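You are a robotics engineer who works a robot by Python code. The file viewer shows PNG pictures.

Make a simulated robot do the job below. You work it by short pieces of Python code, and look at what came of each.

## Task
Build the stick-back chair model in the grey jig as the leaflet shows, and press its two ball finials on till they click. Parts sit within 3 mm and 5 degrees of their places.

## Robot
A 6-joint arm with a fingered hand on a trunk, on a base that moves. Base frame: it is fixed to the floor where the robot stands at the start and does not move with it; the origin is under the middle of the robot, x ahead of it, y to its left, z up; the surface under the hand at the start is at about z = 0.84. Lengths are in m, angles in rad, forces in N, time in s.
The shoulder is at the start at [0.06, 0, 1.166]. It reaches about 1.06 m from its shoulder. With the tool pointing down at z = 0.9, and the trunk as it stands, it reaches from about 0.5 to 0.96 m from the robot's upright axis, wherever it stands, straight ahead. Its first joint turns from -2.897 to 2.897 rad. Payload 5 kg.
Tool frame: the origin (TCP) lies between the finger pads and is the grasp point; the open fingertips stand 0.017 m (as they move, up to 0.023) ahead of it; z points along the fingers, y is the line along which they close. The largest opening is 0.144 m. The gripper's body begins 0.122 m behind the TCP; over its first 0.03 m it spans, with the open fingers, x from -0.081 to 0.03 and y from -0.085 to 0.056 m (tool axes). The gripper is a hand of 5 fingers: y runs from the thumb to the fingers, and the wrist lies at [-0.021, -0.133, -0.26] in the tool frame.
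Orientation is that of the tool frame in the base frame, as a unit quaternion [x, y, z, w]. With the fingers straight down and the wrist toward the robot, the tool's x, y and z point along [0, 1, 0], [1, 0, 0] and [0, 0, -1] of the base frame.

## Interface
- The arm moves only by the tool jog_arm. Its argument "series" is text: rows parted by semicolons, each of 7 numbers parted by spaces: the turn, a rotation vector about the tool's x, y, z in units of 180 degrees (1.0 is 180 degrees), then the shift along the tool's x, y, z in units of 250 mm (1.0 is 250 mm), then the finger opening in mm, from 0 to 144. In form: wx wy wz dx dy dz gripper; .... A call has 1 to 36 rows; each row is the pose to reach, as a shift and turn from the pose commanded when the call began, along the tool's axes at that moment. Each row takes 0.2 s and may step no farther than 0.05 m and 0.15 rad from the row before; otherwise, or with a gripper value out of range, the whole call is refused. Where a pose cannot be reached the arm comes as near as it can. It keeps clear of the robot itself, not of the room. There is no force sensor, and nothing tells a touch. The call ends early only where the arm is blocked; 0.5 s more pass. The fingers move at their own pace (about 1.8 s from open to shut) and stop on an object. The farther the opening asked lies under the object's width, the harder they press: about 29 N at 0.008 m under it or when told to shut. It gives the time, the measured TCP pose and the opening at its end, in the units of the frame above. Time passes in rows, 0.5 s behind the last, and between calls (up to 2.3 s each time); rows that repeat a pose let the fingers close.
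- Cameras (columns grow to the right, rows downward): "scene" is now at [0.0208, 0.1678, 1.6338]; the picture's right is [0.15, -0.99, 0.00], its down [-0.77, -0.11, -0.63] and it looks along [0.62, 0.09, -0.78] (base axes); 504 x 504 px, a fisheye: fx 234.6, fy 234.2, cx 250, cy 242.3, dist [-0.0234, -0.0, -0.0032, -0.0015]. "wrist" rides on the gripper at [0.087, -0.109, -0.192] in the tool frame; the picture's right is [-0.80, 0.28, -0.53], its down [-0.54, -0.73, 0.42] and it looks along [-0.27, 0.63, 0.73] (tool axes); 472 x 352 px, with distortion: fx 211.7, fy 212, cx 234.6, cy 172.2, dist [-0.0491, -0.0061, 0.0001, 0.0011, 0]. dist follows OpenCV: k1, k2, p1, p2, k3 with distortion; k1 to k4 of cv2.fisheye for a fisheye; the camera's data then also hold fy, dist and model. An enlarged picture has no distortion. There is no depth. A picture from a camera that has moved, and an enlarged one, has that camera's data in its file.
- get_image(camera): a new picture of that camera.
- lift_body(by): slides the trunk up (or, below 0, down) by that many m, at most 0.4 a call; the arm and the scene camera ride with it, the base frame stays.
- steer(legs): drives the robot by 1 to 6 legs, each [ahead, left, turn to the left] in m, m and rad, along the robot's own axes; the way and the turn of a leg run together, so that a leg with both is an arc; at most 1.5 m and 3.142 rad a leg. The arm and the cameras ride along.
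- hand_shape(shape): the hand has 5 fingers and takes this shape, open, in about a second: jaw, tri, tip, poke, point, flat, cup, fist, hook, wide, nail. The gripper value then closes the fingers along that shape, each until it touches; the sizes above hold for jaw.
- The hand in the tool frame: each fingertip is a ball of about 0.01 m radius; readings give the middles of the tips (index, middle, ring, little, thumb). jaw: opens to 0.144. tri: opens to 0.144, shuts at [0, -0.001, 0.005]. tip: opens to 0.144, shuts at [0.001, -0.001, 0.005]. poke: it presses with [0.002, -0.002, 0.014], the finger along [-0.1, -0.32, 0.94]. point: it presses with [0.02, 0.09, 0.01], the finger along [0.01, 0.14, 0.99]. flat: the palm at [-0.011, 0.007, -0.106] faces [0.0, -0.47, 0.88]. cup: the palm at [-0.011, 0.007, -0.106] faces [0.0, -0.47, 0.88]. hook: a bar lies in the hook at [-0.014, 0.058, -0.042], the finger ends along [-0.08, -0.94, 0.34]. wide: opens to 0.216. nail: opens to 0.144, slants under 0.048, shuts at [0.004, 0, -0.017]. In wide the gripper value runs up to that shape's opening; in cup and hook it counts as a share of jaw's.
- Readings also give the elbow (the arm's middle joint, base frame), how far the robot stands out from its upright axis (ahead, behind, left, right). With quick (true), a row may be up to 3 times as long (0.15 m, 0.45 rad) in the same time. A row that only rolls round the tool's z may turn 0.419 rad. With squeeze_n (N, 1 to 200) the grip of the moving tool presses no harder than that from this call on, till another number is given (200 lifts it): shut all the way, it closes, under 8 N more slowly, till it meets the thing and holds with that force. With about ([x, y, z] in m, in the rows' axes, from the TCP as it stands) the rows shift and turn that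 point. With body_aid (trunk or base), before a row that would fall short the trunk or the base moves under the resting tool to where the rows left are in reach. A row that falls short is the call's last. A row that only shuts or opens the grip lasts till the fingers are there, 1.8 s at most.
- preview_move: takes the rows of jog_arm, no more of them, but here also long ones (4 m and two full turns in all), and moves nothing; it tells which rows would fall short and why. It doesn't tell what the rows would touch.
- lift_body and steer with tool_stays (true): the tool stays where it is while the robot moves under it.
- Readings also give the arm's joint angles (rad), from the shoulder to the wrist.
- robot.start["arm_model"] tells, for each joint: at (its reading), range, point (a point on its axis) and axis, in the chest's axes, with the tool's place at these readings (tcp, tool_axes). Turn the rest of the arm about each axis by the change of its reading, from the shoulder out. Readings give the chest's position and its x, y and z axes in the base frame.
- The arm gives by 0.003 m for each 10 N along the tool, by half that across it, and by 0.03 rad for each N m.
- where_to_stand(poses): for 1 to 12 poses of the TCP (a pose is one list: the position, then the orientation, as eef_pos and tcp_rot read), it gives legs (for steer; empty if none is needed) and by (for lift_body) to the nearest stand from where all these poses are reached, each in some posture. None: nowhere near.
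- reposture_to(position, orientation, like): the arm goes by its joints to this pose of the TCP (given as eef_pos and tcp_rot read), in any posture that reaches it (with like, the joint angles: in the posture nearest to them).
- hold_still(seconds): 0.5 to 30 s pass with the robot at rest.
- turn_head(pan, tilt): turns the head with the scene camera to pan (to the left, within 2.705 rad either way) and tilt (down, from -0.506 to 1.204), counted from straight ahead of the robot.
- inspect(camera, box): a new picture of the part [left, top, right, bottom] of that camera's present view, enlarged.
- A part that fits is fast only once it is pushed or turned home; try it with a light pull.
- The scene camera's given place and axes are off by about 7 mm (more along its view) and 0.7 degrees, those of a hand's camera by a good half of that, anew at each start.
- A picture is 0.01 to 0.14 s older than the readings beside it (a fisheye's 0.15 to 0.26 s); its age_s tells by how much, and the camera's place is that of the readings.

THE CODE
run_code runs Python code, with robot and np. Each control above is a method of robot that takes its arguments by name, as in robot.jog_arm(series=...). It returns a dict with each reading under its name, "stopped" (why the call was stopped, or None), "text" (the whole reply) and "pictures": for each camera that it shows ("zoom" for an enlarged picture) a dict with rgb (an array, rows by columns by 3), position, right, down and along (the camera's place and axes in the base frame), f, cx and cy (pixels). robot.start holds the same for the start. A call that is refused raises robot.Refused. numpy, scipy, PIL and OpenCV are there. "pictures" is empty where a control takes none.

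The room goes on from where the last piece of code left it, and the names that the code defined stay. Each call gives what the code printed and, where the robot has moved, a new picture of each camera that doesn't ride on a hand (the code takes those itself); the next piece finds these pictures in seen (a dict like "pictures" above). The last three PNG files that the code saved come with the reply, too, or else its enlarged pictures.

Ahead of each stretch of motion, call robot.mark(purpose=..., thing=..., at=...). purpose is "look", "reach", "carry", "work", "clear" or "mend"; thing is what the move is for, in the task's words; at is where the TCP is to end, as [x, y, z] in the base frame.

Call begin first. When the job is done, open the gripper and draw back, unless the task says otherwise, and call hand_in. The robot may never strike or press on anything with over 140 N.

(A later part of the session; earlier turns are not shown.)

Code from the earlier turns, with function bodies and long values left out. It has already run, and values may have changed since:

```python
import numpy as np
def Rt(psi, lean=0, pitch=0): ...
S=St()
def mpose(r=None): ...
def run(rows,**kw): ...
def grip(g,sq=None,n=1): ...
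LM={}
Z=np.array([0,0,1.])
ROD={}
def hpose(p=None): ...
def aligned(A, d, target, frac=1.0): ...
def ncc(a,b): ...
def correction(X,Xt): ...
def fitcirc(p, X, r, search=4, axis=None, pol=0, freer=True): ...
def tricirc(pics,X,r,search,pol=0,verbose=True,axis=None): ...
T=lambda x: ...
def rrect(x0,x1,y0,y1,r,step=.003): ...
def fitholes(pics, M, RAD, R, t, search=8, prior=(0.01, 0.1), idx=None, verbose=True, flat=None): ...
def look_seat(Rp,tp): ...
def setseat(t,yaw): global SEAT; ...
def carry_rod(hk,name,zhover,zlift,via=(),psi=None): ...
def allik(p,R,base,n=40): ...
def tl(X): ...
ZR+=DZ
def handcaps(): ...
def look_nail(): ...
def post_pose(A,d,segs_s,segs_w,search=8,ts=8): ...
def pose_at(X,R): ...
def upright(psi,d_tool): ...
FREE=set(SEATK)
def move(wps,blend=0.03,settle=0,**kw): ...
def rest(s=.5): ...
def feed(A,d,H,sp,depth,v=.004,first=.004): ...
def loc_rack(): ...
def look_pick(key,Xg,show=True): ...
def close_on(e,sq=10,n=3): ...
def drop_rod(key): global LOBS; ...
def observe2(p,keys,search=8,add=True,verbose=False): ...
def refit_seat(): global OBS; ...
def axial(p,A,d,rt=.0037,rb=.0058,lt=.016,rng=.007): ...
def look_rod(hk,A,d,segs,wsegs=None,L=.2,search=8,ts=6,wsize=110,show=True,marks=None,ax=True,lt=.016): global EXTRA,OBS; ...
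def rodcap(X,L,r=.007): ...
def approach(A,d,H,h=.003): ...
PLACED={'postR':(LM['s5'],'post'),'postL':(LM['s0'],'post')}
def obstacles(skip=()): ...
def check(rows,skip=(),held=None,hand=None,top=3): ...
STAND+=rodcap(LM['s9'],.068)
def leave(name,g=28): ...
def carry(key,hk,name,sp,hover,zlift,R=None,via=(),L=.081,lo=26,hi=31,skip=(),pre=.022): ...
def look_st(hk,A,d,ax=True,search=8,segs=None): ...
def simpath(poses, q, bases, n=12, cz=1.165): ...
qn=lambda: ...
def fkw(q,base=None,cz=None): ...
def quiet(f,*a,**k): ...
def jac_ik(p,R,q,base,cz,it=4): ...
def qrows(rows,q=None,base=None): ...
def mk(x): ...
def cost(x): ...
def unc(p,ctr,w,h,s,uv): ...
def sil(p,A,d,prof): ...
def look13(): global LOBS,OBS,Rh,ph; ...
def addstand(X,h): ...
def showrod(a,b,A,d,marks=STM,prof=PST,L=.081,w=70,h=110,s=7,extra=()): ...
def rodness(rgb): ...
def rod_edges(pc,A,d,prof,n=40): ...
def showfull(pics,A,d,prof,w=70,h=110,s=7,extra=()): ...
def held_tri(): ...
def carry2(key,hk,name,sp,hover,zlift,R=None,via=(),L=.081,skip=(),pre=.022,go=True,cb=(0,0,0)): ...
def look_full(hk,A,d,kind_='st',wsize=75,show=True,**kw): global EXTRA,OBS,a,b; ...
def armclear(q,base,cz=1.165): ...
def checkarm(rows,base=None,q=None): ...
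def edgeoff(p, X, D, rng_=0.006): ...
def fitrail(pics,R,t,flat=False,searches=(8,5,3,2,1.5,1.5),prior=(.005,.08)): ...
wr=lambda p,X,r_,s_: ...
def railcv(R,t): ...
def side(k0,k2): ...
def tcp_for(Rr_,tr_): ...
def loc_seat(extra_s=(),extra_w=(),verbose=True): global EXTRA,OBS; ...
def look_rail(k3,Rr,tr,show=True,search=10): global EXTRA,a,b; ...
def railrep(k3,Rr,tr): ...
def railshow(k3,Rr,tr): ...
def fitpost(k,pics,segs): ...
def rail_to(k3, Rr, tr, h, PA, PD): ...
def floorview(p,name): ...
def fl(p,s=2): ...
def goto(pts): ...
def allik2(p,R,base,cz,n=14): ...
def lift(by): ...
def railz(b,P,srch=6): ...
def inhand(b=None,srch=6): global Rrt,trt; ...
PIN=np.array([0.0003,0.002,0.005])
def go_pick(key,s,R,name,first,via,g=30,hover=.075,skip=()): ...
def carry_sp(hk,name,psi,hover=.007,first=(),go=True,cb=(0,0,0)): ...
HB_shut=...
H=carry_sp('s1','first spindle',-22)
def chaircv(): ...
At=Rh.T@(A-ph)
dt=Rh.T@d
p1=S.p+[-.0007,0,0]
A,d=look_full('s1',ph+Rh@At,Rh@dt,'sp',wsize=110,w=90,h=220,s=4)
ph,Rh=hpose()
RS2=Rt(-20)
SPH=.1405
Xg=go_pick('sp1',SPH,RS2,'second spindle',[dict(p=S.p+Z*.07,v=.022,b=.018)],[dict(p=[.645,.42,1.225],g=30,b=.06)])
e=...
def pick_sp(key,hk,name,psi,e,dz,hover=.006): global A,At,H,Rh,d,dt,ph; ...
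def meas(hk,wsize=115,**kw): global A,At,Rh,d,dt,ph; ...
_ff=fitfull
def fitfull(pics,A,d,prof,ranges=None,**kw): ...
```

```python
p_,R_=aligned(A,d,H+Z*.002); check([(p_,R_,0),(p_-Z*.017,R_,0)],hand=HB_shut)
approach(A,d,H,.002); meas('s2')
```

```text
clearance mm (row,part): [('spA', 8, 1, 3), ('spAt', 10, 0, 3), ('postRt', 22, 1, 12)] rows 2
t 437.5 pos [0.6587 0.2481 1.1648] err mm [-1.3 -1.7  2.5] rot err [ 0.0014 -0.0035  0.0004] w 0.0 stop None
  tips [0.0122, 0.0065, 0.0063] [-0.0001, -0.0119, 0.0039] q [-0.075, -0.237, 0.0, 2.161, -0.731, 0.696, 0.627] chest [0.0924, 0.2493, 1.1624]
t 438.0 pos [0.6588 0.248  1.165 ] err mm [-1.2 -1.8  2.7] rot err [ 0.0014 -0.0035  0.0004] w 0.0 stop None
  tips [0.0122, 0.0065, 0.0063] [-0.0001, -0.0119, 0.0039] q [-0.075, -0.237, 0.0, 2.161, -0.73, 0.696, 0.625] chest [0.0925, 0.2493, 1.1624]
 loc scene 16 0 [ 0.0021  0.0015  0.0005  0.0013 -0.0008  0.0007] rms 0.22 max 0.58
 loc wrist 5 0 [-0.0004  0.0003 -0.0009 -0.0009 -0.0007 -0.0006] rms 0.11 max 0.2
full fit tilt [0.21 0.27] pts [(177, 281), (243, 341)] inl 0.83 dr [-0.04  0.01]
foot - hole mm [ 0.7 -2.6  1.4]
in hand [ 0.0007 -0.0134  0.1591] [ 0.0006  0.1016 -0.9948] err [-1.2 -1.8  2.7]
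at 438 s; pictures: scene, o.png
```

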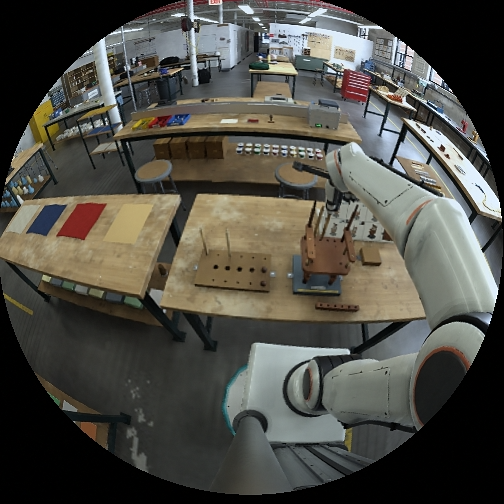

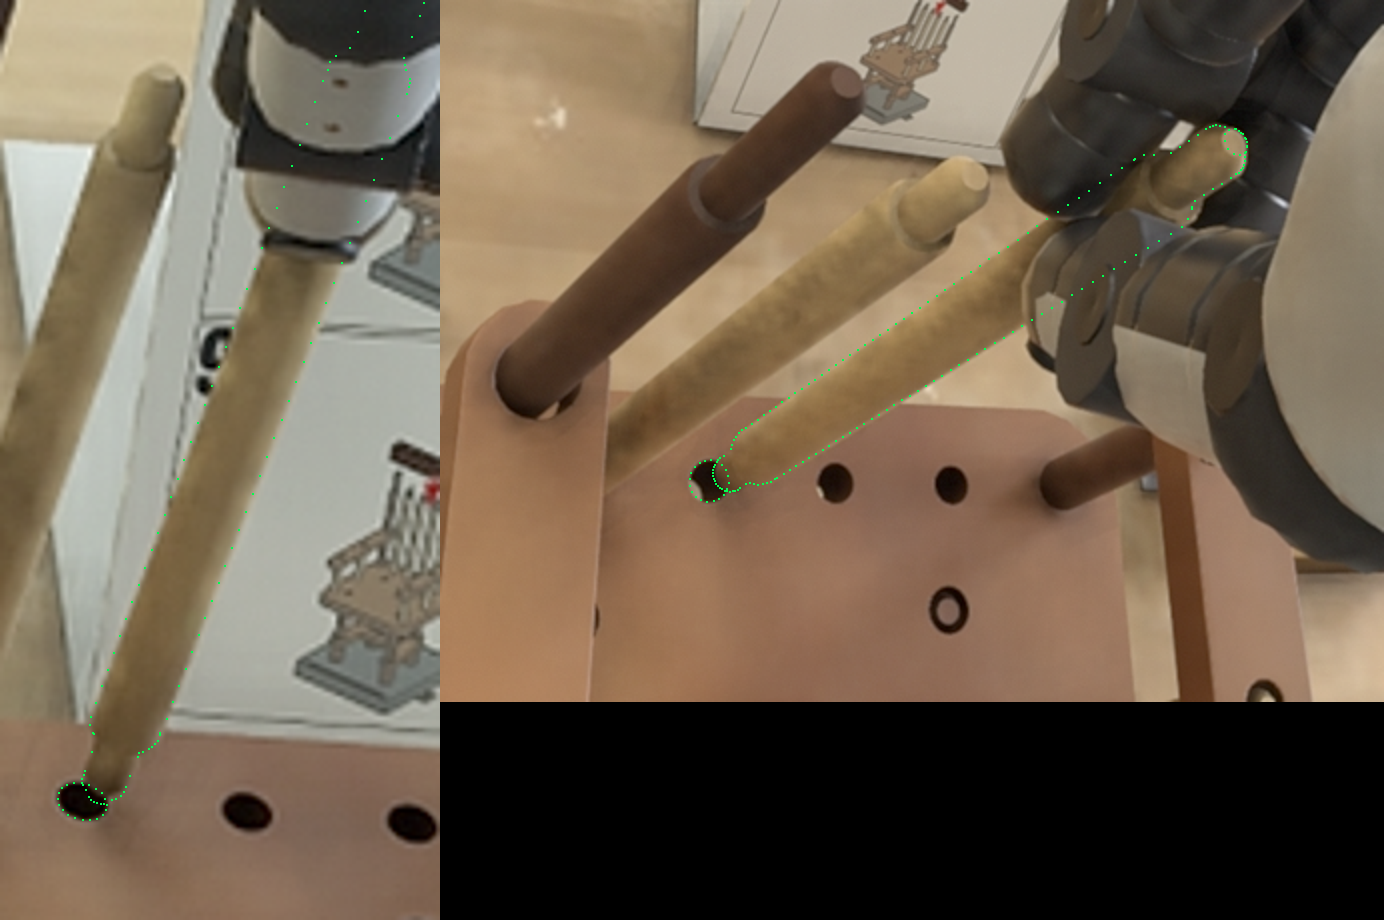

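```python
def centre_feed(hk,tries=2,tol=.0014):
    for i in range(tries+1):
        off=(A-H)*[1,1,0]
        if np.linalg.norm(off)<tol: break
        if i==tries: print('not centred'); return False
        move([dict(p=S.p-off*.85+Z*np.clip(.0012-(A-H)[2],-.004,.002),v=.003)]); rest(); meas(hk)
    h=(A-H)[2]; p1=S.p-off*.4
    run([(p1-Z*(h+.003),S.R,0),(p1-Z*(h+.008),S.R,0)]); rest(); meas(hk); return (A-H)[2]<-.005 and np.linalg.norm((A-H)[:2])<.002
ok=centre_feed('s2'); print(ok)
```

```text
t 438.5 pos [0.6591 0.2504 1.1647] err mm [-0.4 -1.6  2.7] rot err [ 0.0014 -0.0035  0.0004] w 0.0 stop None
  tips [0.0122, 0.0065, 0.0063] [-0.0001, -0.0119, 0.0039] q [-0.082, -0.237, 0.0, 2.161, -0.738, 0.7, 0.637] chest [0.0925, 0.2493, 1.1624]
t 439.0 pos [0.6588 0.2503 1.1648] err mm [-0.7 -1.7  2.8] rot err [ 0.0014 -0.0035  0.0004] w 0.0 stop None
  tips [0.0122, 0.0065, 0.0063] [-0.0001, -0.0119, 0.0039] q [-0.082, -0.237, 0.0, 2.161, -0.738, 0.7, 0.635] chest [0.0925, 0.2493, 1.1624]
 loc scene 16 0 [ 0.0021  0.0015  0.0005  0.0013 -0.0008  0.0006] rms 0.22 max 0.58
 loc wrist 5 0 [ 0.0001  0.0003 -0.0006 -0.0004 -0.0007 -0.0019] rms 0.11 max 0.19
full fit tilt [0.17 0.2 ] pts [(156, 281), (246, 342)] inl 0.88 dr [-0.04  0.01]
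foot - hole mm [ 0.4 -0.   1.3]
in hand [ 0.0008 -0.0136  0.1587] [ 0.0008  0.102  -0.9948] err [-0.7 -1.7  2.8]
t 439.7 pos [0.6587 0.252  1.1552] err mm [-0.6 -0.   2.4] rot err [ 0.0014 -0.0035  0.0004] w 0.0 stop None
  tips [0.0122, 0.0065, 0.0063] [-0.0001, -0.0119, 0.0039] q [-0.084, -0.232, 0.0, 2.18, -0.752, 0.677, 0.668] chest [0.0925, 0.2493, 1.1624]
t 440.2 pos [0.6587 0.2521 1.1556] err mm [-0.6  0.1  2.8] rot err [ 0.0014 -0.0035  0.0004] w 0.0 stop None
  tips [0.0122, 0.0065, 0.0063] [-0.0001, -0.0119, 0.0039] q [-0.084, -0.232, 0.0, 2.178, -0.752, 0.677, 0.667] chest [0.0925, 0.2493, 1.1624]
 loc scene 16 0 [ 0.0021  0.0015  0.0005  0.0013 -0.0008  0.0006] rms 0.22 max 0.58
 loc wrist 5 0 [ 0.0002  0.     -0.0005 -0.0003 -0.0002 -0.0009] rms 0.1 max 0.24
full fit tilt [0.3  0.29] pts [(148, 279), (232, 341)] inl 0.86 dr [-0.04  0.02]
foot - hole mm [-0.3  0.4 -8.4]
in hand [ 0.0006 -0.0134  0.1594] [ 0.0009  0.1032 -0.9947] err [-0.6  0.1  2.8]
True
at 440 s; pictures: scene, o.png
```

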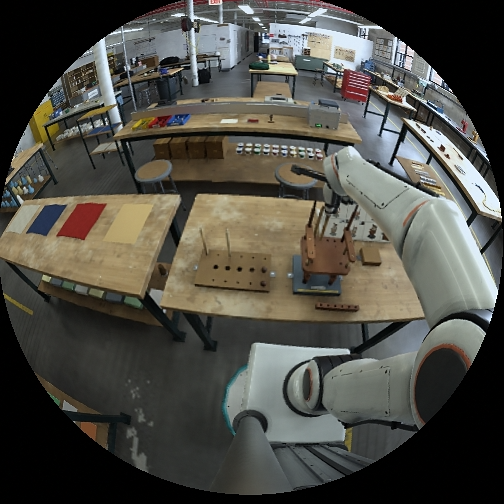

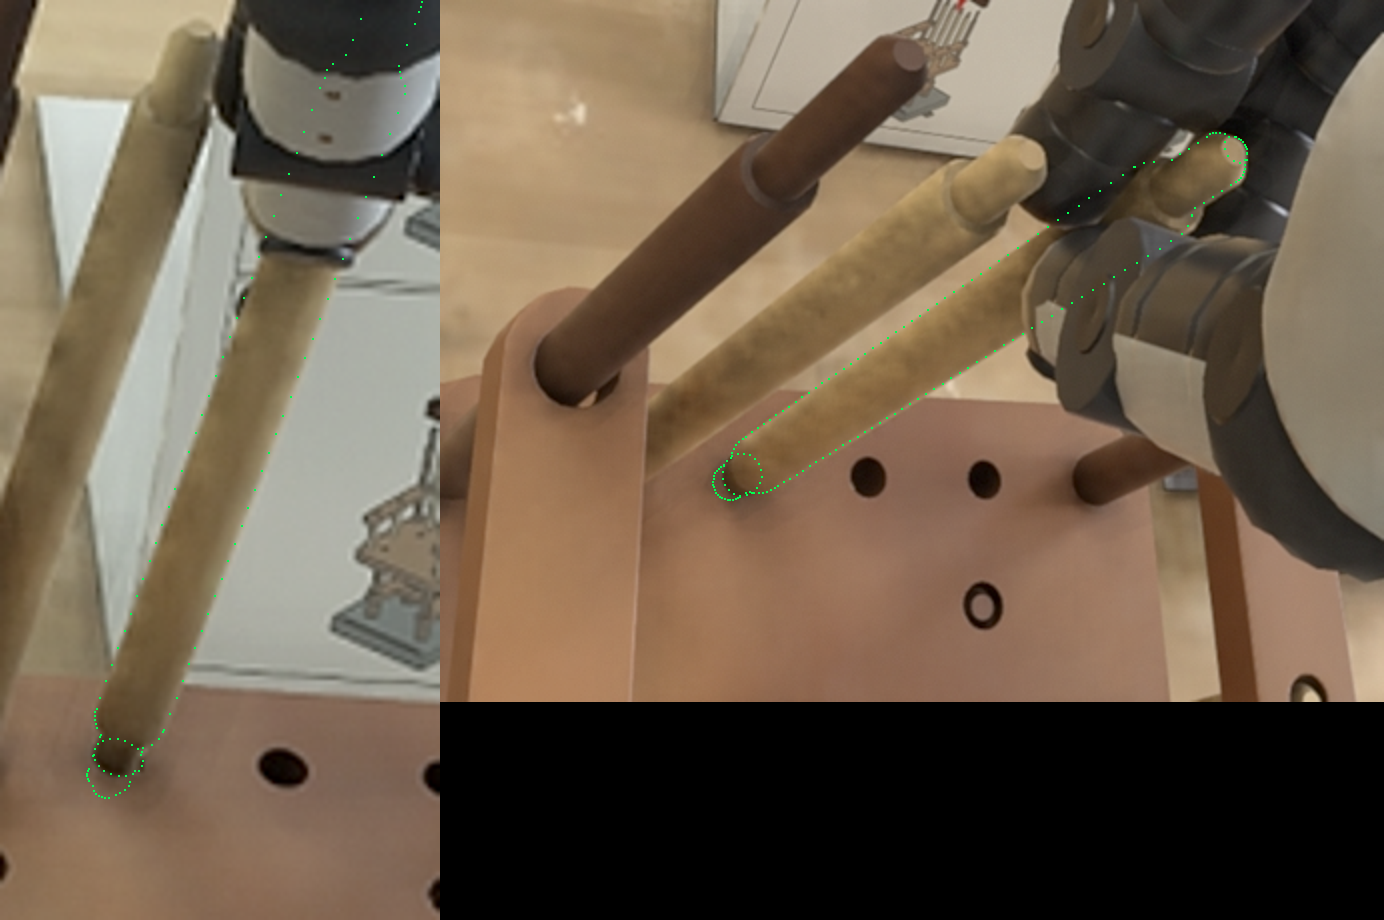

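```python
def finish_sp(hk,name):
    top=(A+d*.155-H)*[1,1,0]; move([dict(p=S.p-top*.8-Z*((A-H)[2]+.0158),v=.004)])
    robot.mark(purpose='clear',thing=name,at=list(S.p+Z*.06)); grip(26,n=1)
    FREE.discard(hk); addstand(LM[hk],.166); S.p=mpose()[0]-[0,.001,.001]
finish_sp('s2','second spindle'); SPH=.1435
Xg=go_pick('sp2',SPH,Rt(30),'third spindle',[dict(p=S.p+Z*.07,v=.022,b=.018)],[dict(p=[.645,.42,1.23],R=Rt(0),g=30,b=.06)])
PLACED['spB']=(LM['s2'].copy(),'sp')
if Xg is not None: EXTRA=list(STAND); e=look_pick('sp2',Xg)
```

```text
t 441.0 pos [0.6592 0.2508 1.1487] err mm [ 0.3 -0.3  3.4] rot err [ 0.0014 -0.0036 -0.0012] w 0.0 stop None
  tips [0.0122, 0.0065, 0.0063] [-0.0001, -0.0119, 0.0039] q [-0.08, -0.223, 0.0, 2.19, -0.759, 0.656, 0.688] chest [0.0925, 0.2493, 1.1624]
t 442.0 pos [0.6591 0.2507 1.1492] err mm [ 0.2 -0.4  3.9] rot err [ 0.0004 -0.0019 -0.0024] w 0.0256 stop None
  tips [0.012, 0.0233, 0.0057] [-0.0002, -0.0252, 0.0054] q [-0.08, -0.225, 0.0, 2.19, -0.761, 0.656, 0.688] chest [0.0925, 0.2493, 1.1624]
clearance mm (row,part): [('spA', 13, 0, 0), ('spAt', 15, 0, 0), ('postLt', 26, 5, 6)] rows 17
arm clearance (0.123, 'postLt', 4, 0) ik err 0.0 max step 0.1 j4 1.93 2.19 min|j6| 0.27 end [-0.56  0.21  0.    2.05 -0.22  0.27  0.13]
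t 445.9 pos [0.6371 0.5874 1.0094] err mm [1.6 1.8 0.8] rot err [ 0.0017 -0.001  -0.0018] w 0.0279 stop None
  tips [0.0122, 0.0237, 0.0061] [0.0004, -0.0263, 0.005] q [-0.564, 0.211, 0.0, 2.047, -0.227, 0.274, 0.134] chest [0.0933, 0.2489, 1.1627]
t 446.4 pos [0.6369 0.5875 1.0096] err mm [1.4 1.9 1. ] rot err [ 0.0007 -0.0027 -0.0018] w 0.0279 stop None
  tips [0.0122, 0.0237, 0.0061] [0.0004, -0.0263, 0.005] q [-0.564, 0.211, 0.0, 2.047, -0.229, 0.274, 0.138] chest [0.0932, 0.2489, 1.1627]
scene 446.4 sp2(0.7,1.3;+0.2)
wrist 446.4
 loc scene 4 1 [ 0.0003  0.0003  0.0004 -0.0004  0.0006 -0.0006] rms 0.11 max 0.26
 loc wrist 4 0 [ 0.0009  0.0013  0.     -0.0004  0.0003 -0.0015] rms 0.04 max 0.08
hand - cmd mm [ 2.0366 -0.4066 -1.2676] [ 0.0041 -0.0061 -0.0023]
rod - pinch mm [-2.07    0.3897  1.2526] tool [ 1.3695 -1.5918 -1.2636] | wrist line says [-0.01 -0.1   0.  ] 0.92
use [-2.0973  0.1821  1.2532] tool [ 1.203  -1.7188 -1.2653]
at 446 s; pictures: scene, o.png
```

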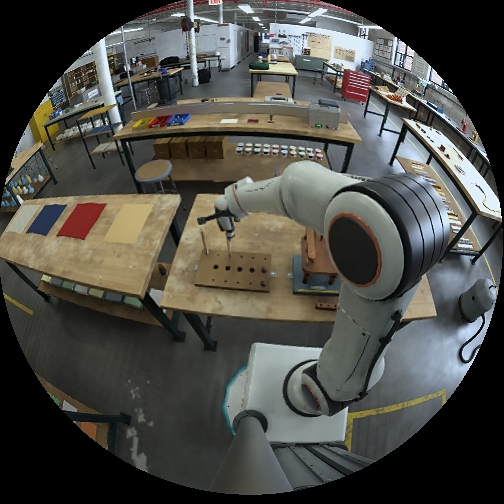

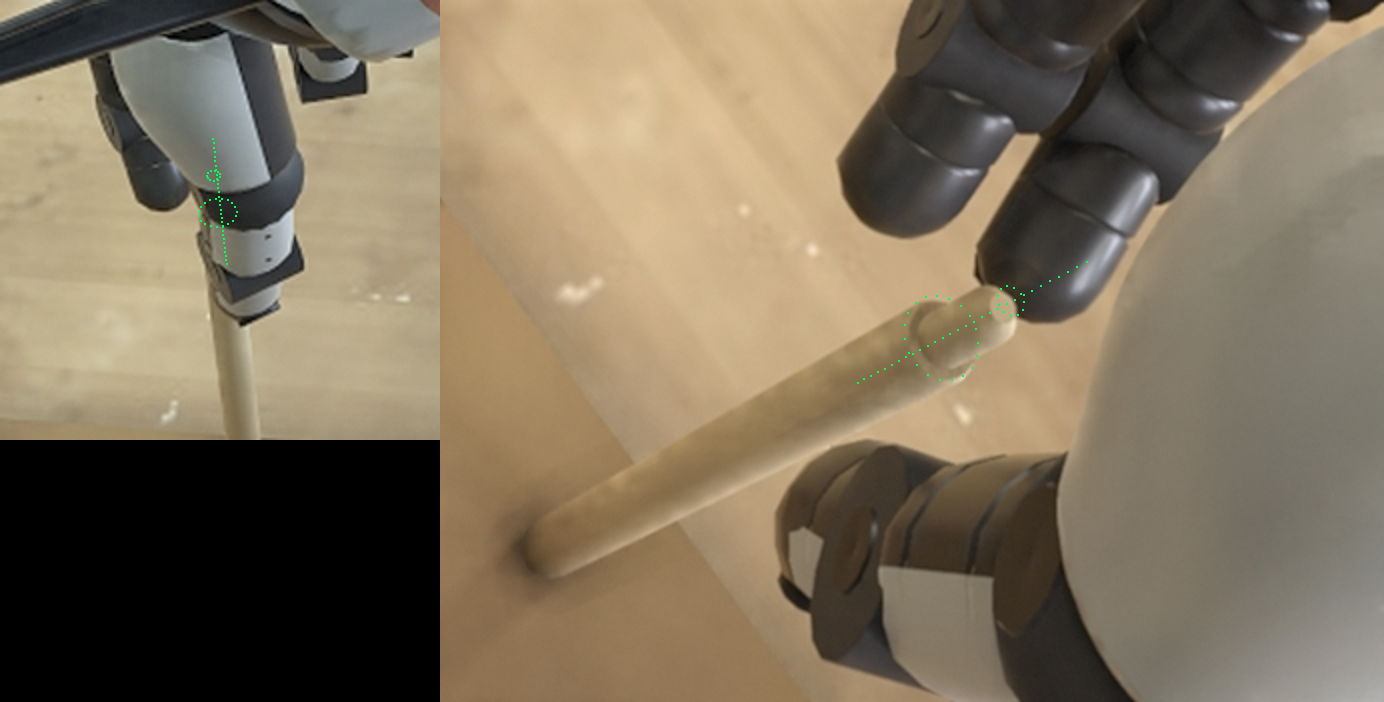

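```python
import inspect as _ins
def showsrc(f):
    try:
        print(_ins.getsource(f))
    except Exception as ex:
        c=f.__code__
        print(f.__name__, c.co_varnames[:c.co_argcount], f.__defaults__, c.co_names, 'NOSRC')
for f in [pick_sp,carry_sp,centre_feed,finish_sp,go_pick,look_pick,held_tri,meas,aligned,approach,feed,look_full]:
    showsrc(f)
print(S.p,S.g,e)
print(LM.keys()); print(PLACED.keys()); print(ROD.keys())
```

```text
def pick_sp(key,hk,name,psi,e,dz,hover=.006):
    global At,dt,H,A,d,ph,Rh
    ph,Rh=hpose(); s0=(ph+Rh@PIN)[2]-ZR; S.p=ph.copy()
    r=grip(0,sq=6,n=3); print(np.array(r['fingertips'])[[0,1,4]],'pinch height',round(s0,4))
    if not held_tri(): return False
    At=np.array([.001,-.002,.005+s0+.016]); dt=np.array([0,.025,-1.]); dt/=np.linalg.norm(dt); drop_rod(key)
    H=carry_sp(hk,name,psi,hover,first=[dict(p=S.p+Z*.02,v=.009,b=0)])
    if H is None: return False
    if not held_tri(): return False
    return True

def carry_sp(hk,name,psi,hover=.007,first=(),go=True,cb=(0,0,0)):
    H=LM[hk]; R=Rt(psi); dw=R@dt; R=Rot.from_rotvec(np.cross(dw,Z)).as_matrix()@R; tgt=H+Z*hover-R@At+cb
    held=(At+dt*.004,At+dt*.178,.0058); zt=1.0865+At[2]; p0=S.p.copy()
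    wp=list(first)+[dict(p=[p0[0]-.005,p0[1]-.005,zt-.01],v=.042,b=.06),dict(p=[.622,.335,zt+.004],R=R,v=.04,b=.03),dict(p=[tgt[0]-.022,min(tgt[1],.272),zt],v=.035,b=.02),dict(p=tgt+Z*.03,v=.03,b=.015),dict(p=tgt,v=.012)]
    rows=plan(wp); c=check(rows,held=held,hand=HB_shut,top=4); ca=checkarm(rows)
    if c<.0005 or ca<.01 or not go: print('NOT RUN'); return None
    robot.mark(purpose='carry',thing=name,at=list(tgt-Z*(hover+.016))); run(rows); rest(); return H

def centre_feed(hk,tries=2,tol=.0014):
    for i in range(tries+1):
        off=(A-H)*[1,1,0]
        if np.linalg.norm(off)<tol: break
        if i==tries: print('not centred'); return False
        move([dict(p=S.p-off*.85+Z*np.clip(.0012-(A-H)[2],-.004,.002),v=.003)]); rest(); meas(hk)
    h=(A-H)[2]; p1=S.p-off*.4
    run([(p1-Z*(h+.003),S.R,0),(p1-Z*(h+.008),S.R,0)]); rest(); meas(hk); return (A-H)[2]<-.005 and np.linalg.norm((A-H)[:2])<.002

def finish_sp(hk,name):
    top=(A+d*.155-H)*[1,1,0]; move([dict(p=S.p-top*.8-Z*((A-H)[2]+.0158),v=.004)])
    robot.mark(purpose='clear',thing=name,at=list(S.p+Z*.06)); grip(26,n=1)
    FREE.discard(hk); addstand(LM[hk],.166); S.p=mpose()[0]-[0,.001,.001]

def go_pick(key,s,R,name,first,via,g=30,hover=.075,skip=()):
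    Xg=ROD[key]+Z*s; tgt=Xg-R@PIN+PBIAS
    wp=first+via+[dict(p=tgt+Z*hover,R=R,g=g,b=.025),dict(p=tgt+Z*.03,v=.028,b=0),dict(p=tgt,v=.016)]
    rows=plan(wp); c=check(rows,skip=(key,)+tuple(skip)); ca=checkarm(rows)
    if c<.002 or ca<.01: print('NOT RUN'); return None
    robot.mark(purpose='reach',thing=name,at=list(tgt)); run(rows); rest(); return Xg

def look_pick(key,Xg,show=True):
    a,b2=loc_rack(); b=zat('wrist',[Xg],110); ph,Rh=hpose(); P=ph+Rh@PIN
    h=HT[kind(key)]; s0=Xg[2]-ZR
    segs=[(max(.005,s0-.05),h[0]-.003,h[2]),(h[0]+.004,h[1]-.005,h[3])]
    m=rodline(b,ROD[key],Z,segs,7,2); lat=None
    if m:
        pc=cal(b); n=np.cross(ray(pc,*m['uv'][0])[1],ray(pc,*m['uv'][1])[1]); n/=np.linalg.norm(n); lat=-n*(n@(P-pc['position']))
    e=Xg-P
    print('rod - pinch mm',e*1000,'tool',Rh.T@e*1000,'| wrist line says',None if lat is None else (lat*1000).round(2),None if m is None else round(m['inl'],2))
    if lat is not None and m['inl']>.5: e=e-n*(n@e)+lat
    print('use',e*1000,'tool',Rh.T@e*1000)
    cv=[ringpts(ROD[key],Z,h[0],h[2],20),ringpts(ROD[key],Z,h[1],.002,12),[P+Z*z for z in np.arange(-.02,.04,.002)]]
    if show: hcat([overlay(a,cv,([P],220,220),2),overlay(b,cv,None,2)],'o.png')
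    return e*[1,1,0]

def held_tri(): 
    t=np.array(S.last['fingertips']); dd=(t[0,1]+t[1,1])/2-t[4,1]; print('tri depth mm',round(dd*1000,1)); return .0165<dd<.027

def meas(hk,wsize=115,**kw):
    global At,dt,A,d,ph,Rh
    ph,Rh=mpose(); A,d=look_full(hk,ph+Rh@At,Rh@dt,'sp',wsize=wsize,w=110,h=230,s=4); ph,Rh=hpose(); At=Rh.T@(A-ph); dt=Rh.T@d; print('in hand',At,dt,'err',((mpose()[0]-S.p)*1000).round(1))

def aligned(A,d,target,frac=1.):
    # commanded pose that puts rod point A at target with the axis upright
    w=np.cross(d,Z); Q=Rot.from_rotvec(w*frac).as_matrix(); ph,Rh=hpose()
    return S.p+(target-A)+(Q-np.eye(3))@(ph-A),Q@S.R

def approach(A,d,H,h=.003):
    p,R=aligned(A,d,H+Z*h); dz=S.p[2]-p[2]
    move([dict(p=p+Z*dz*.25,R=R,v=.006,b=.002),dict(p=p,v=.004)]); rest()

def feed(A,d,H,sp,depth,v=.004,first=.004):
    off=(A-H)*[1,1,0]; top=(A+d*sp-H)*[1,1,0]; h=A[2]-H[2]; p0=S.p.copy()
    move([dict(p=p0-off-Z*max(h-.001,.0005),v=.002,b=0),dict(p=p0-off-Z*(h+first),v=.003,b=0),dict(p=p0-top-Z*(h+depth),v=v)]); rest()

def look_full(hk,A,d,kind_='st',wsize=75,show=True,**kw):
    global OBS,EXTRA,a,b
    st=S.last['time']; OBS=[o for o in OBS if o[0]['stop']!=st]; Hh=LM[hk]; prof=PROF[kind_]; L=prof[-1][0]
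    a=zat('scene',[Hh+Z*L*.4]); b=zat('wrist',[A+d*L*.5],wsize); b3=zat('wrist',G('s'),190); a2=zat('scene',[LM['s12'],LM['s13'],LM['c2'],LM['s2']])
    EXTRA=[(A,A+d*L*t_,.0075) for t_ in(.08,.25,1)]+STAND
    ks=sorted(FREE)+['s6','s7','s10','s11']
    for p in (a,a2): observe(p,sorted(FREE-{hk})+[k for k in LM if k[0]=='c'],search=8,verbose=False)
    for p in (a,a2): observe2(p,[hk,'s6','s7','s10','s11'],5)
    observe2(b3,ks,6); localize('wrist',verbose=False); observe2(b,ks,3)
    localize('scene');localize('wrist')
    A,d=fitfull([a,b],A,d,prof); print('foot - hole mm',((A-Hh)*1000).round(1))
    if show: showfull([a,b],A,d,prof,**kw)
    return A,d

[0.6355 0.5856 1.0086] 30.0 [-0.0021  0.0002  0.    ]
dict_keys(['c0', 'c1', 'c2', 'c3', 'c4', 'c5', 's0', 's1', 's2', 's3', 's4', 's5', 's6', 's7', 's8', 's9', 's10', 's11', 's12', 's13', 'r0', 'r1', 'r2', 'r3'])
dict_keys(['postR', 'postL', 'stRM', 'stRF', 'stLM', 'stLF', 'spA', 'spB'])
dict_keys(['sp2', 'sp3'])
at 446 s; pictures: none, as the robot has not moved
```

```python
print({k:v for k,v in PLACED.items()})
robot.mark(purpose='reach',thing='third spindle',at=list(S.p))
if pick_sp('sp2','s4','third spindle',30,e,0): meas('s4')
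```

```text
{'postR': (array([0.6677, 0.1658, 1.0024]), 'post'), 'postL': (array([0.6571, 0.3049, 1.0024]), 'post'), 'stRM': (array([0.6121, 0.1616, 1.0024]), 'st'), 'stRF': (array([0.5564, 0.1573, 1.0024]), 'st'), 'stLM': (array([0.6015, 0.3006, 1.0024]), 'st'), 'stLF': (array([0.5459, 0.2964, 1.0024]), 'st'), 'spA': (array([0.6593, 0.277 , 1.0024]), 'sp'), 'spB': (array([0.6613, 0.2492, 1.0024]), 'sp')}
t 448.3 pos [0.6369 0.5874 1.0095] err mm [-0.6  2.2  2.2] rot err [ 0.0007 -0.0027 -0.0018] w 0.0022 stop None
  tips [0.0118, 0.0102, 0.0053] [0.0013, -0.0123, 0.0047] q [-0.564, 0.211, 0.0, 2.047, -0.229, 0.274, 0.138] chest [0.0932, 0.2489, 1.1627]
[[ 0.0118  0.0102  0.0053]
 [-0.0134  0.0088  0.0054]
 [ 0.0013 -0.0123  0.0047]] pinch height 0.1422
tri depth mm 21.8
clearance mm (row,part): [('seat', 4, 22, 20), ('postRt', 9, 21, 6), ('railR', 10, 21, 20), ('railL', 13, 14, 20)] rows 23
arm clearance (0.133, 'postRt', 4, 23) ik err 0.0 max step 0.14 j4 1.77 2.05 min|j6| 0.27 end [ 0.37 -0.04  0.    1.93  0.37  1.05 -1.48]
t 454.0 pos [0.6614 0.1935 1.1712] err mm [-2.9  1.7 -0.4] rot err [ 0.0003 -0.0042 -0.0045] w 0.0017 stop None
  tips [0.0134, 0.0097, 0.0045] [0.0013, -0.0123, 0.0047] q [0.368, -0.056, 0.0, 1.941, 0.375, 1.044, -1.471] chest [0.0919, 0.248, 1.1632]
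t 454.5 pos [0.6614 0.1935 1.1714] err mm [-2.9  1.7 -0.2] rot err [ 0.0003 -0.0042 -0.0045] w 0.0017 stop None
  tips [0.0134, 0.0097, 0.0045] [0.0013, -0.0123, 0.0047] q [0.368, -0.056, 0.0, 1.941, 0.375, 1.044, -1.471] chest [0.0919, 0.248, 1.1632]
tri depth mm 21.6
 loc scene 14 0 [ 0.0021  0.001   0.0001  0.0008 -0.0009  0.0006] rms 0.13 max 0.28
 loc wrist 6 0 [-0.0001  0.     -0.0001  0.0006 -0.0004 -0.0011] rms 0.12 max 0.26
full fit tilt [ 0.11 -0.94] pts [(233, 277), (217, 325)] inl 0.78 dr [-0.03  0.02]
foot - hole mm [-2.9  5.3  3.6]
in hand [ 0.0042 -0.0013  0.1642] [-0.0164  0.0253 -0.9995] err [-2.9  1.7 -0.2]
at 455 s; pictures: scene, o.png
```

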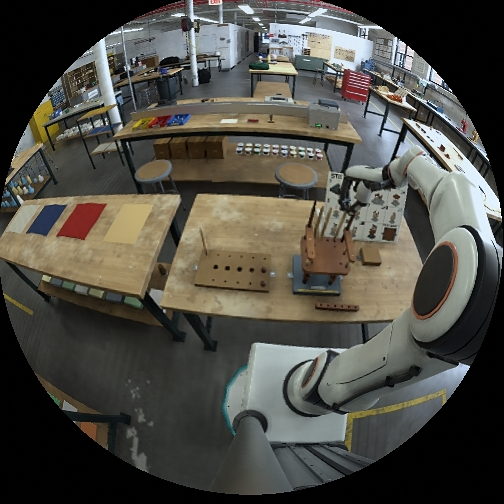

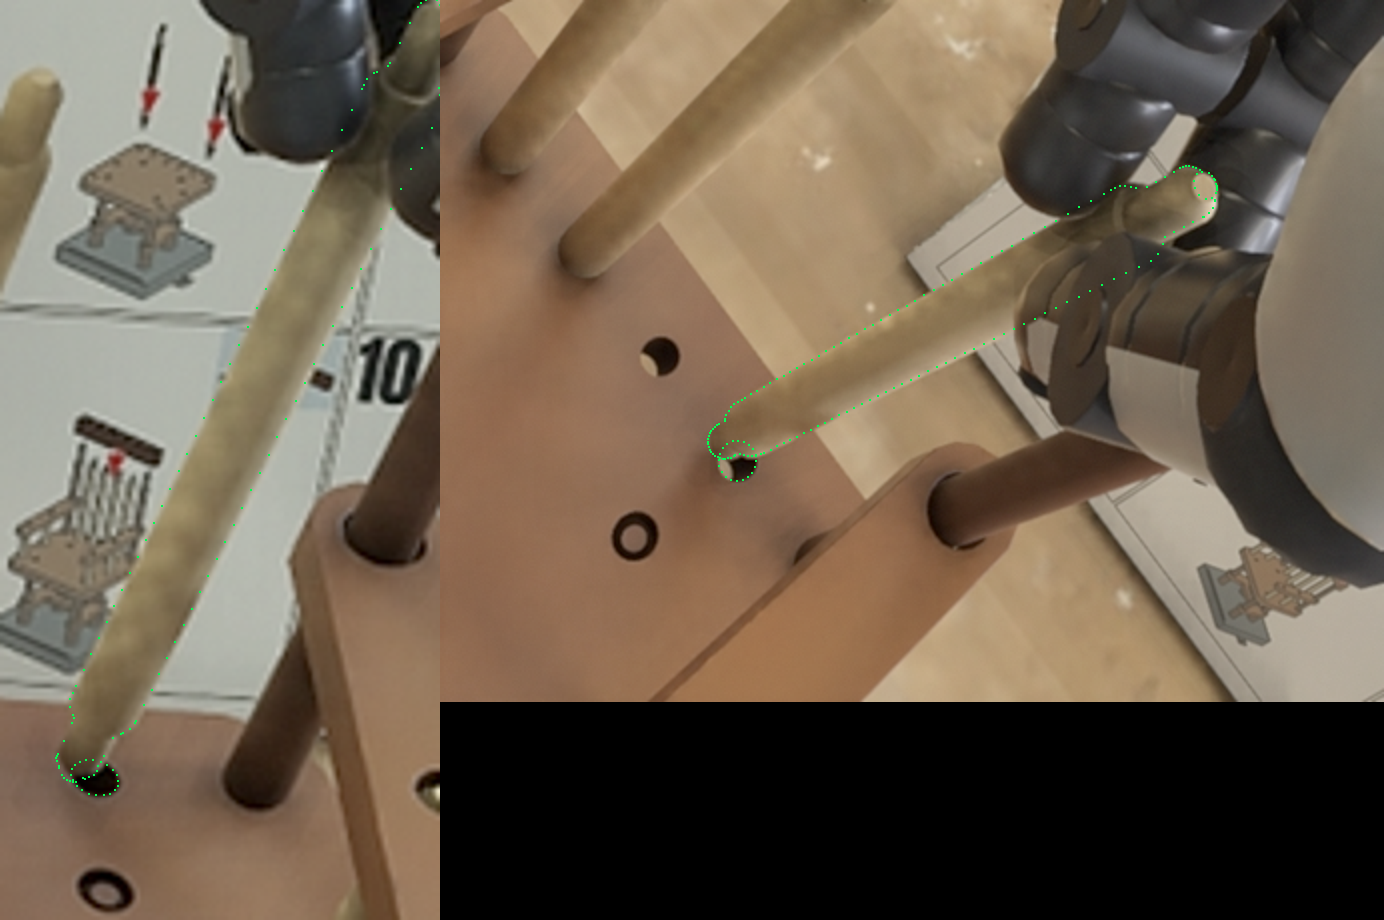

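```python
p,R=aligned(A,d,H+Z*.002)
move([dict(p=p,R=R,v=.006)]); rest(); meas('s4')
```

```text
t 455.2 pos [0.6633 0.1909 1.171 ] err mm [-3.6  1.7  0.9] rot err [ 0.0034 -0.0015 -0.0074] w 0.0017 stop None
  tips [0.0134, 0.0097, 0.0045] [0.0013, -0.0123, 0.0047] q [0.363, -0.049, 0.0, 1.934, 0.365, 1.031, -1.464] chest [0.0919, 0.2479, 1.1632]
t 455.7 pos [0.6631 0.191  1.171 ] err mm [-3.8  1.8  0.9] rot err [ 0.0034 -0.0015 -0.0074] w 0.0017 stop None
  tips [0.0134, 0.0097, 0.0045] [0.0013, -0.0123, 0.0047] q [0.363, -0.051, 0.0, 1.936, 0.365, 1.031, -1.464] chest [0.0919, 0.248, 1.1632]
 loc scene 14 0 [ 0.0021  0.001   0.0001  0.0008 -0.0009  0.0006] rms 0.13 max 0.27
 loc wrist 6 0 [-0.0004  0.0009 -0.0005 -0.0001 -0.0007 -0.0014] rms 0.11 max 0.21
full fit tilt [ 0.52 -0.33] pts [(222, 275), (213, 327)] inl 0.77 dr [-0.01  0.02]
foot - hole mm [-0.7  1.   1.5]
in hand [ 0.0048 -0.0019  0.1649] [-0.0232  0.0313 -0.9992] err [-3.8  1.8  0.9]
at 456 s; pictures: scene, o.png
```

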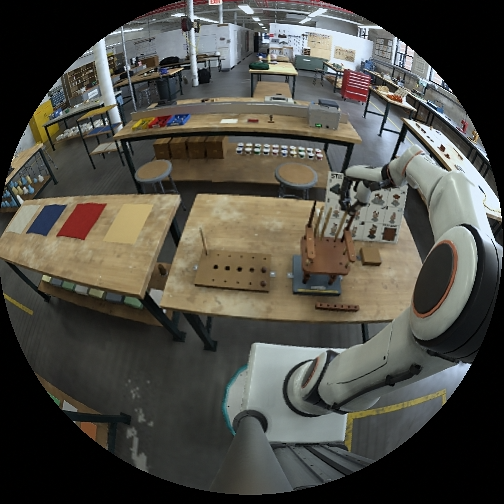

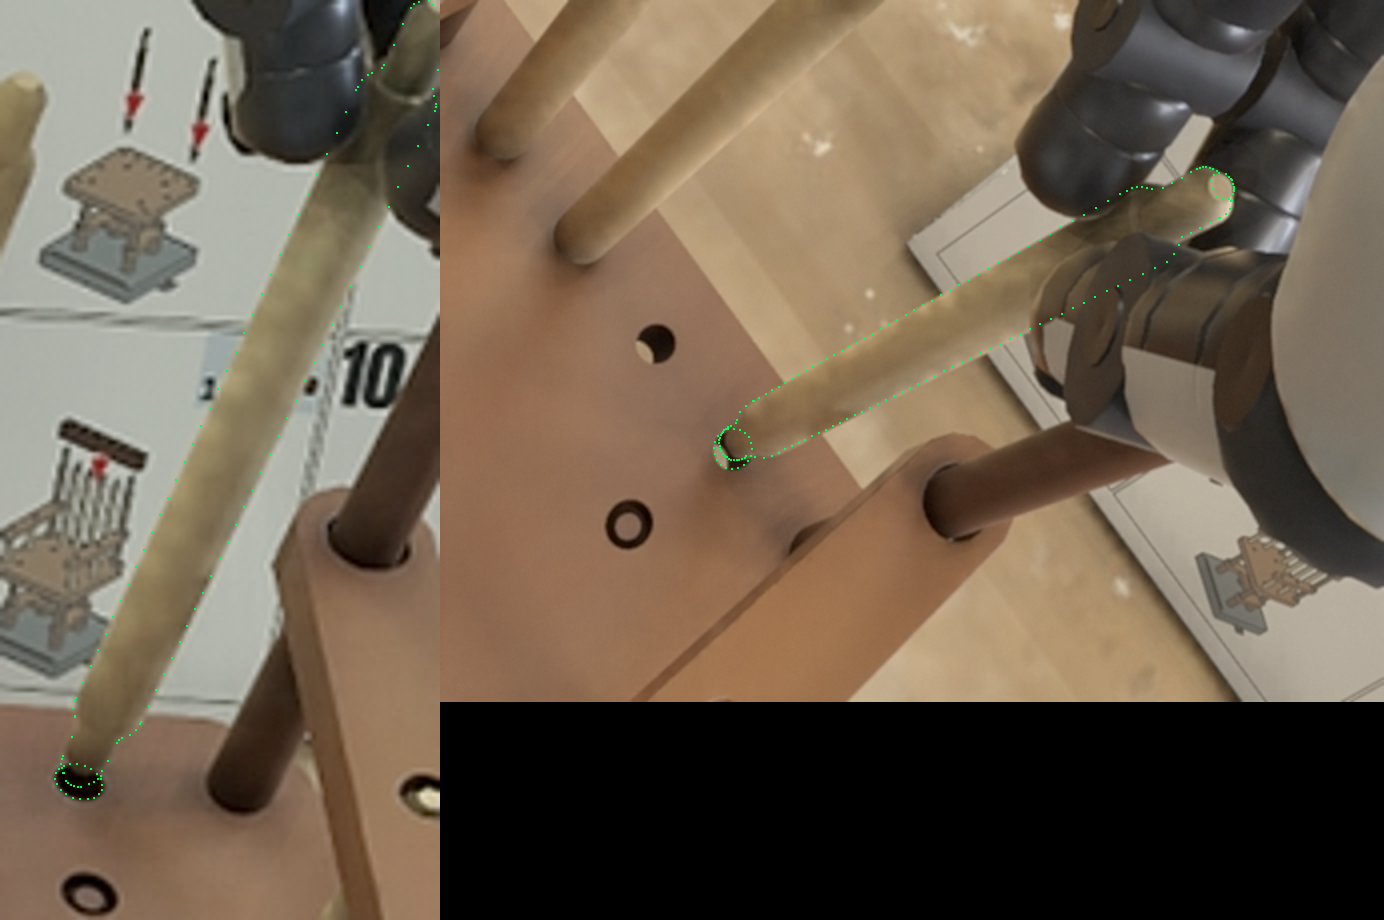

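```python
ok=centre_feed('s4'); print(ok)
```

```text
t 456.5 pos [0.6639 0.191  1.1599] err mm [-3.3  2.2 -0.7] rot err [ 0.0034 -0.0015 -0.0074] w 0.0017 stop None
  tips [0.0134, 0.0097, 0.0045] [0.0013, -0.0123, 0.0047] q [0.363, -0.04, 0.0, 1.948, 0.382, 1.009, -1.475] chest [0.092, 0.2479, 1.1632]
t 457.0 pos [0.6638 0.191  1.1602] err mm [-3.4  2.2 -0.4] rot err [ 0.0034 -0.0015 -0.0074] w 0.0033 stop None
  tips [0.0134, 0.0097, 0.0045] [0.0009, -0.0122, 0.0038] q [0.363, -0.04, 0.0, 1.95, 0.384, 1.009, -1.475] chest [0.0919, 0.248, 1.1632]
 loc scene 14 0 [ 0.002   0.0009  0.0001  0.0007 -0.0008  0.0006] rms 0.13 max 0.28
 loc wrist 6 0 [ 0.0003  0.0006 -0.0002 -0.0001  0.0002 -0.0009] rms 0.1 max 0.21
full fit tilt [0.7  0.18] pts [(222, 274), (189, 329)] inl 0.83 dr [-0.01  0.  ]
foot - hole mm [-0.8 -0.3 -6.7]
in hand [ 0.0047 -0.0036  0.1634] [-0.0169  0.0381 -0.9991] err [-3.4  2.2 -0.4]
True
at 457 s; pictures: scene, o.png
```

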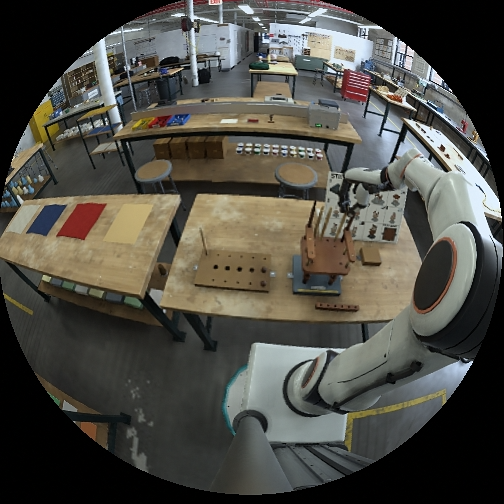

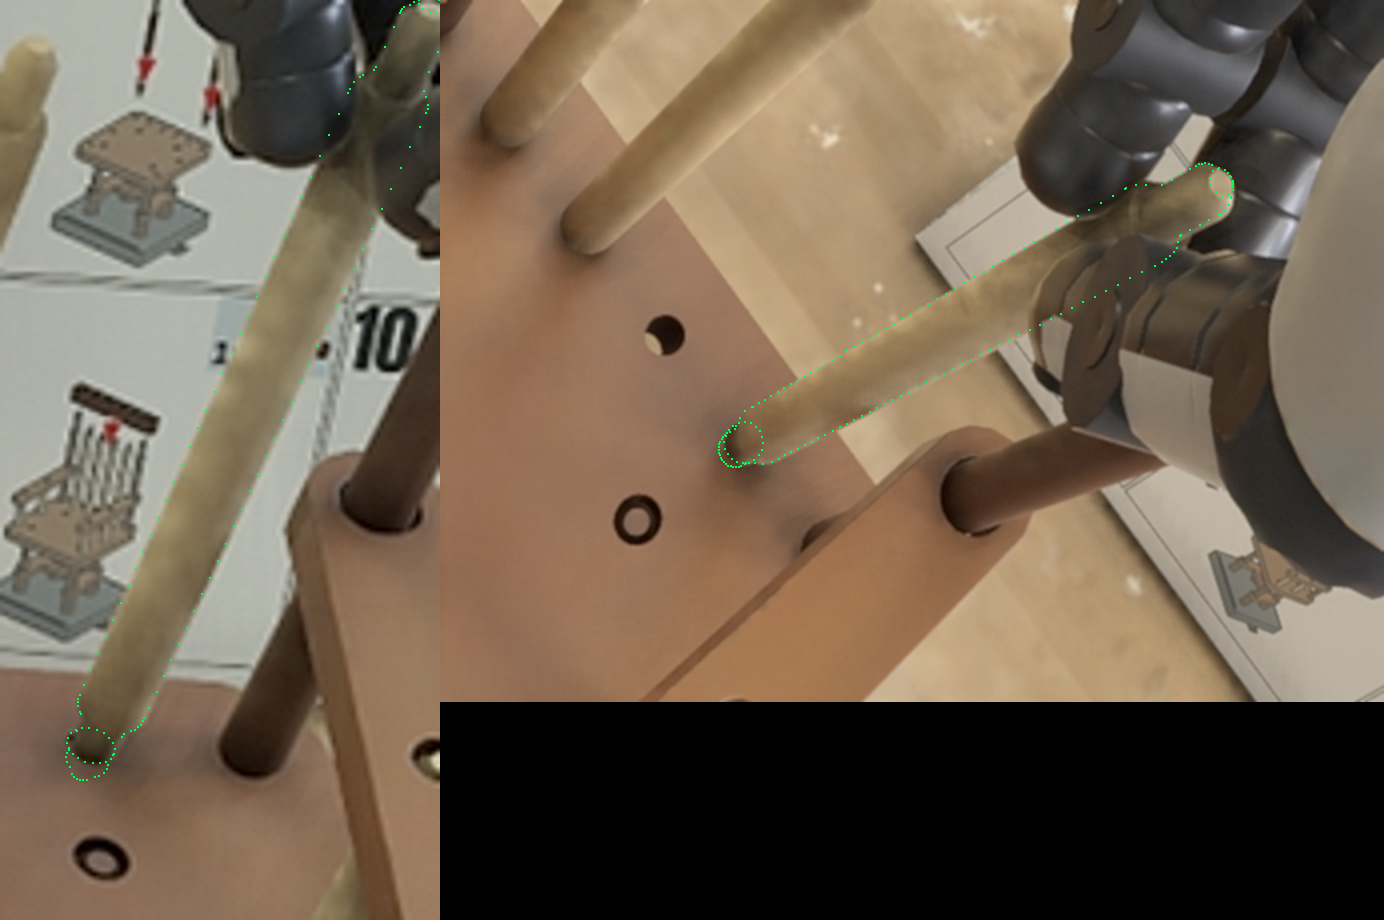

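```python
finish_sp('s4','third spindle')
Xg=go_pick('sp3',SPH,Rt(4),'fourth spindle',[dict(p=S.p+Z*.07,v=.022,b=.018)],[dict(p=[.645,.42,1.23],g=30,b=.06)])
PLACED['spD']=(LM['s4'].copy(),'sp')
if Xg is not None: e=look_pick('sp3',Xg)
```

```text
t 457.8 pos [0.6635 0.1919 1.1528] err mm [-2.8  3.3  1.3] rot err [ 0.0017 -0.0005 -0.0074] w 0.0033 stop None
  tips [0.0134, 0.0097, 0.0045] [0.0009, -0.0122, 0.0038] q [0.365, -0.038, 0.0, 1.969, 0.401, 0.99, -1.489] chest [0.092, 0.2479, 1.1632]
t 459.5 pos [0.6636 0.1919 1.1533] err mm [-2.7  3.3  1.8] rot err [ 0.0017 -0.0005 -0.0074] w 0.0276 stop None
  tips [0.0126, 0.0224, 0.0055] [0.0011, -0.0238, 0.0037] q [0.363, -0.038, 0.0, 1.967, 0.401, 0.99, -1.487] chest [0.0919, 0.248, 1.1632]
clearance mm (row,part): [('postR', 12, 0, 0), ('postRt', 13, 0, 0), ('spB', 22, 0, 3)] rows 20
arm clearance (0.119, 'postRt', 4, 0) ik err 0.0 max step 0.29 j4 1.74 1.97 min|j6| 0.72 end [-0.84  0.4   0.    1.79 -1.    0.73  1.2 ]
t 464.7 pos [0.6292 0.6803 1.0094] err mm [ 1.2 -1.3  0.8] rot err [ 0.0045 -0.0069 -0.0019] w 0.0299 stop None
  tips [0.0124, 0.0247, 0.0059] [-0.0003, -0.0259, 0.0037] q [-0.838, 0.386, 0.0, 1.806, -1.012, 0.726, 1.211] chest [0.0921, 0.2494, 1.1635]
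t 465.2 pos [0.6292 0.6803 1.0095] err mm [ 1.2 -1.3  0.9] rot err [ 0.0017 -0.007  -0.0048] w 0.0299 stop None
  tips [0.0124, 0.0247, 0.0059] [-0.0003, -0.0259, 0.0037] q [-0.838, 0.386, 0.0, 1.806, -1.012, 0.726, 1.211] chest [0.0921, 0.2494, 1.1635]
scene 465.2 sp3(0.7,1.1;+0.2)
wrist 465.2 sp3(2.7,1.8;-0.4)
 loc scene 4 1 [ 0.0003  0.0002  0.0003 -0.0005  0.0005 -0.0005] rms 0.09 max 0.16
 loc wrist 4 1 [ 0.0006  0.001   0.0007  0.0002 -0.0001 -0.0015] rms 0.18 max 0.54
hand - cmd mm [ 1.6432 -3.8345 -2.3234] [ 0.0038 -0.01   -0.0027]
rod - pinch mm [-1.6941  3.821   2.3018] tool [ 3.9332 -1.4107 -2.3041] | wrist line says [1.13 1.77 0.  ] 0.75
use [-1.8078  3.6434  2.3016] tool [ 3.7635 -1.536  -2.3058]
at 465 s; pictures: scene, o.png
```

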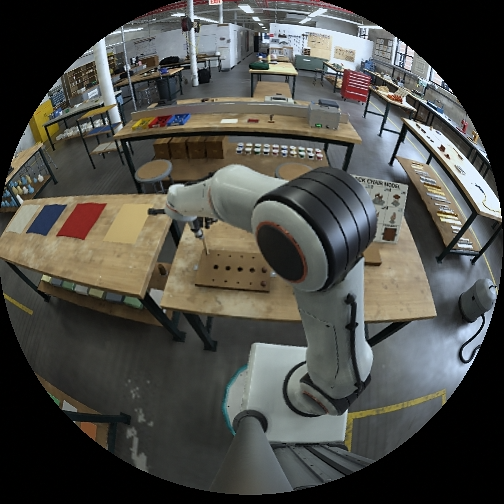

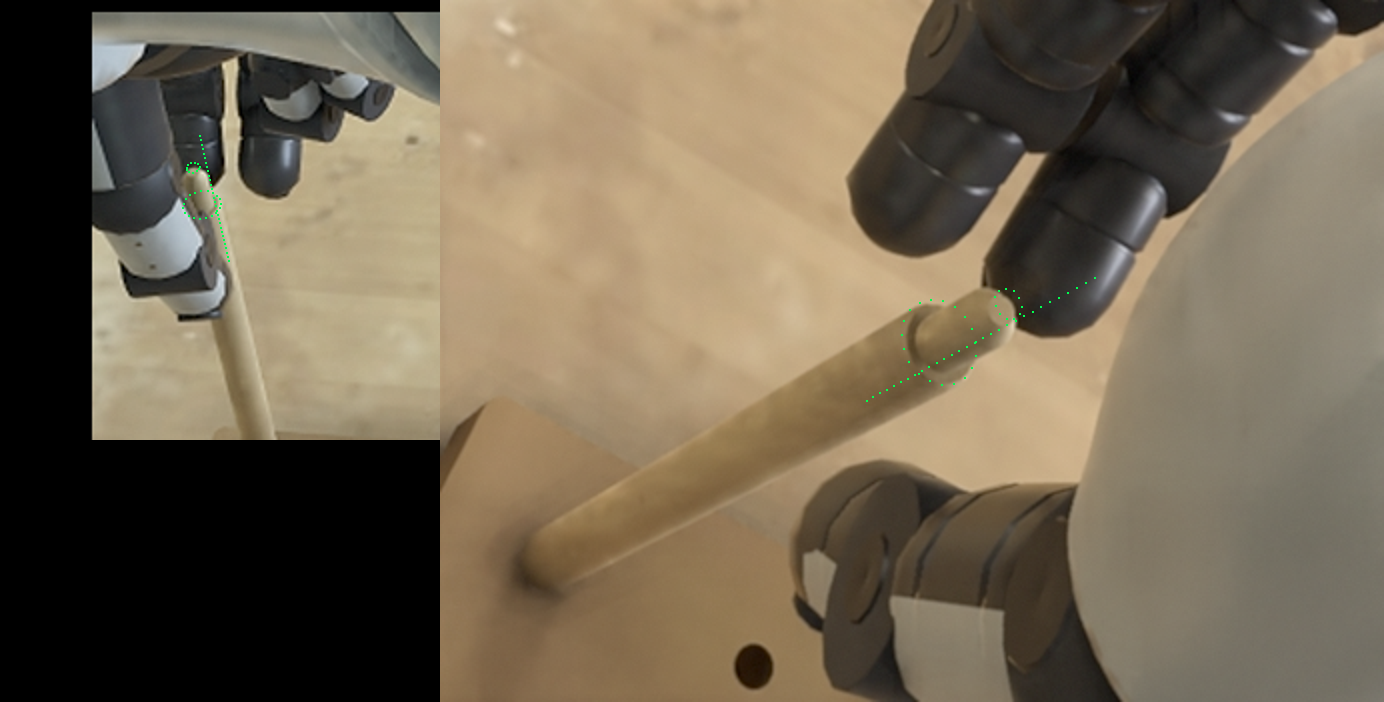

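```python
move([dict(p=S.p+e*.9+Z*.0018,v=.005,g=24)])
ph,Rh=hpose(); print('pinch h',(ph+Rh@PIN)[2]-ZR, 'rod-pinch',(Xg-(ph+Rh@PIN))*1000)
s0=(ph+Rh@PIN)[2]-ZR; S.p=ph.copy()
r=grip(0,sq=6,n=3); print(np.array(r['fingertips']),'pinch height',round(s0,4)); held_tri()
At=np.array([.001,-.002,.005+s0+.016]); dt=np.array([0,.025,-1.]); dt/=np.linalg.norm(dt); drop_rod('sp3')
for psi in (4,8,12):
    carry_sp('s3','fourth spindle',psi,.006,first=[dict(p=S.p+Z*.02,v=.009,b=0)],go=False)
```

```text
t 465.9 pos [0.6282 0.6827 1.011 ] err mm [ 1.8 -2.2  0.6] rot err [ 0.0016 -0.0042 -0.0048] w 0.0257 stop None
  tips [0.0117, 0.0227, 0.0068] [0.0005, -0.0228, 0.004] q [-0.845, 0.387, 0.0, 1.798, -1.011, 0.735, 1.208] chest [0.0921, 0.2494, 1.1635]
pinch h 0.1411982182304362 rod-pinch [-1.6941  3.821   2.3018]
t 467.6 pos [0.6281 0.6826 1.0114] err mm [-1.5  4.8  5.2] rot err [ 0.0017 -0.007  -0.0033] w 0.0031 stop None
  tips [0.012, 0.0102, 0.0047] [-0.0003, -0.0125, 0.0041] q [-0.845, 0.386, 0.0, 1.799, -1.011, 0.735, 1.208] chest [0.0921, 0.2495, 1.1635]
[[ 0.012   0.0102  0.0047]
 [-0.0133  0.0095  0.0052]
 [-0.0349 -0.0097 -0.0854]
 [-0.0515 -0.0106 -0.0945]
 [-0.0003 -0.0125  0.0041]] pinch height 0.1412
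tri depth mm 22.4
clearance mm (row,part): [('spDt', 3, 23, 6), ('seat', 3, 23, 20), ('spBt', 4, 23, 3), ('spD', 8, 23, 6)] rows 24
arm clearance (0.141, 'postRt', 4, 24) ik err 0.0 max step 0.15 j4 1.55 2.07 min|j6| 0.71 end [ 0.18 -0.18  0.    2.07  0.07  0.71 -0.57]
NOT RUN
clearance mm (row,part): [('seat', 3, 23, 20), ('spDt', 3, 23, 6), ('spBt', 4, 23, 3), ('spD', 9, 23, 6)] rows 24
arm clearance (0.139, 'postRt', 4, 24) ik err 0.0 max step 0.17 j4 1.55 2.06 min|j6| 0.73 end [ 0.21 -0.17  0.    2.06  0.15  0.74 -0.73]
NOT RUN
clearance mm (row,part): [('spBt', 3, 24, 3), ('seat', 3, 24, 20), ('spDt', 4, 24, 6), ('spB', 8, 24, 3)] rows 25
arm clearance (0.137, 'postRt', 4, 25) ik err 0.0 max step 0.18 j4 1.55 2.04 min|j6| 0.73 end [ 0.23 -0.15  0.    2.04  0.22  0.78 -0.87]
NOT RUN
at 468 s; pictures: scene
```

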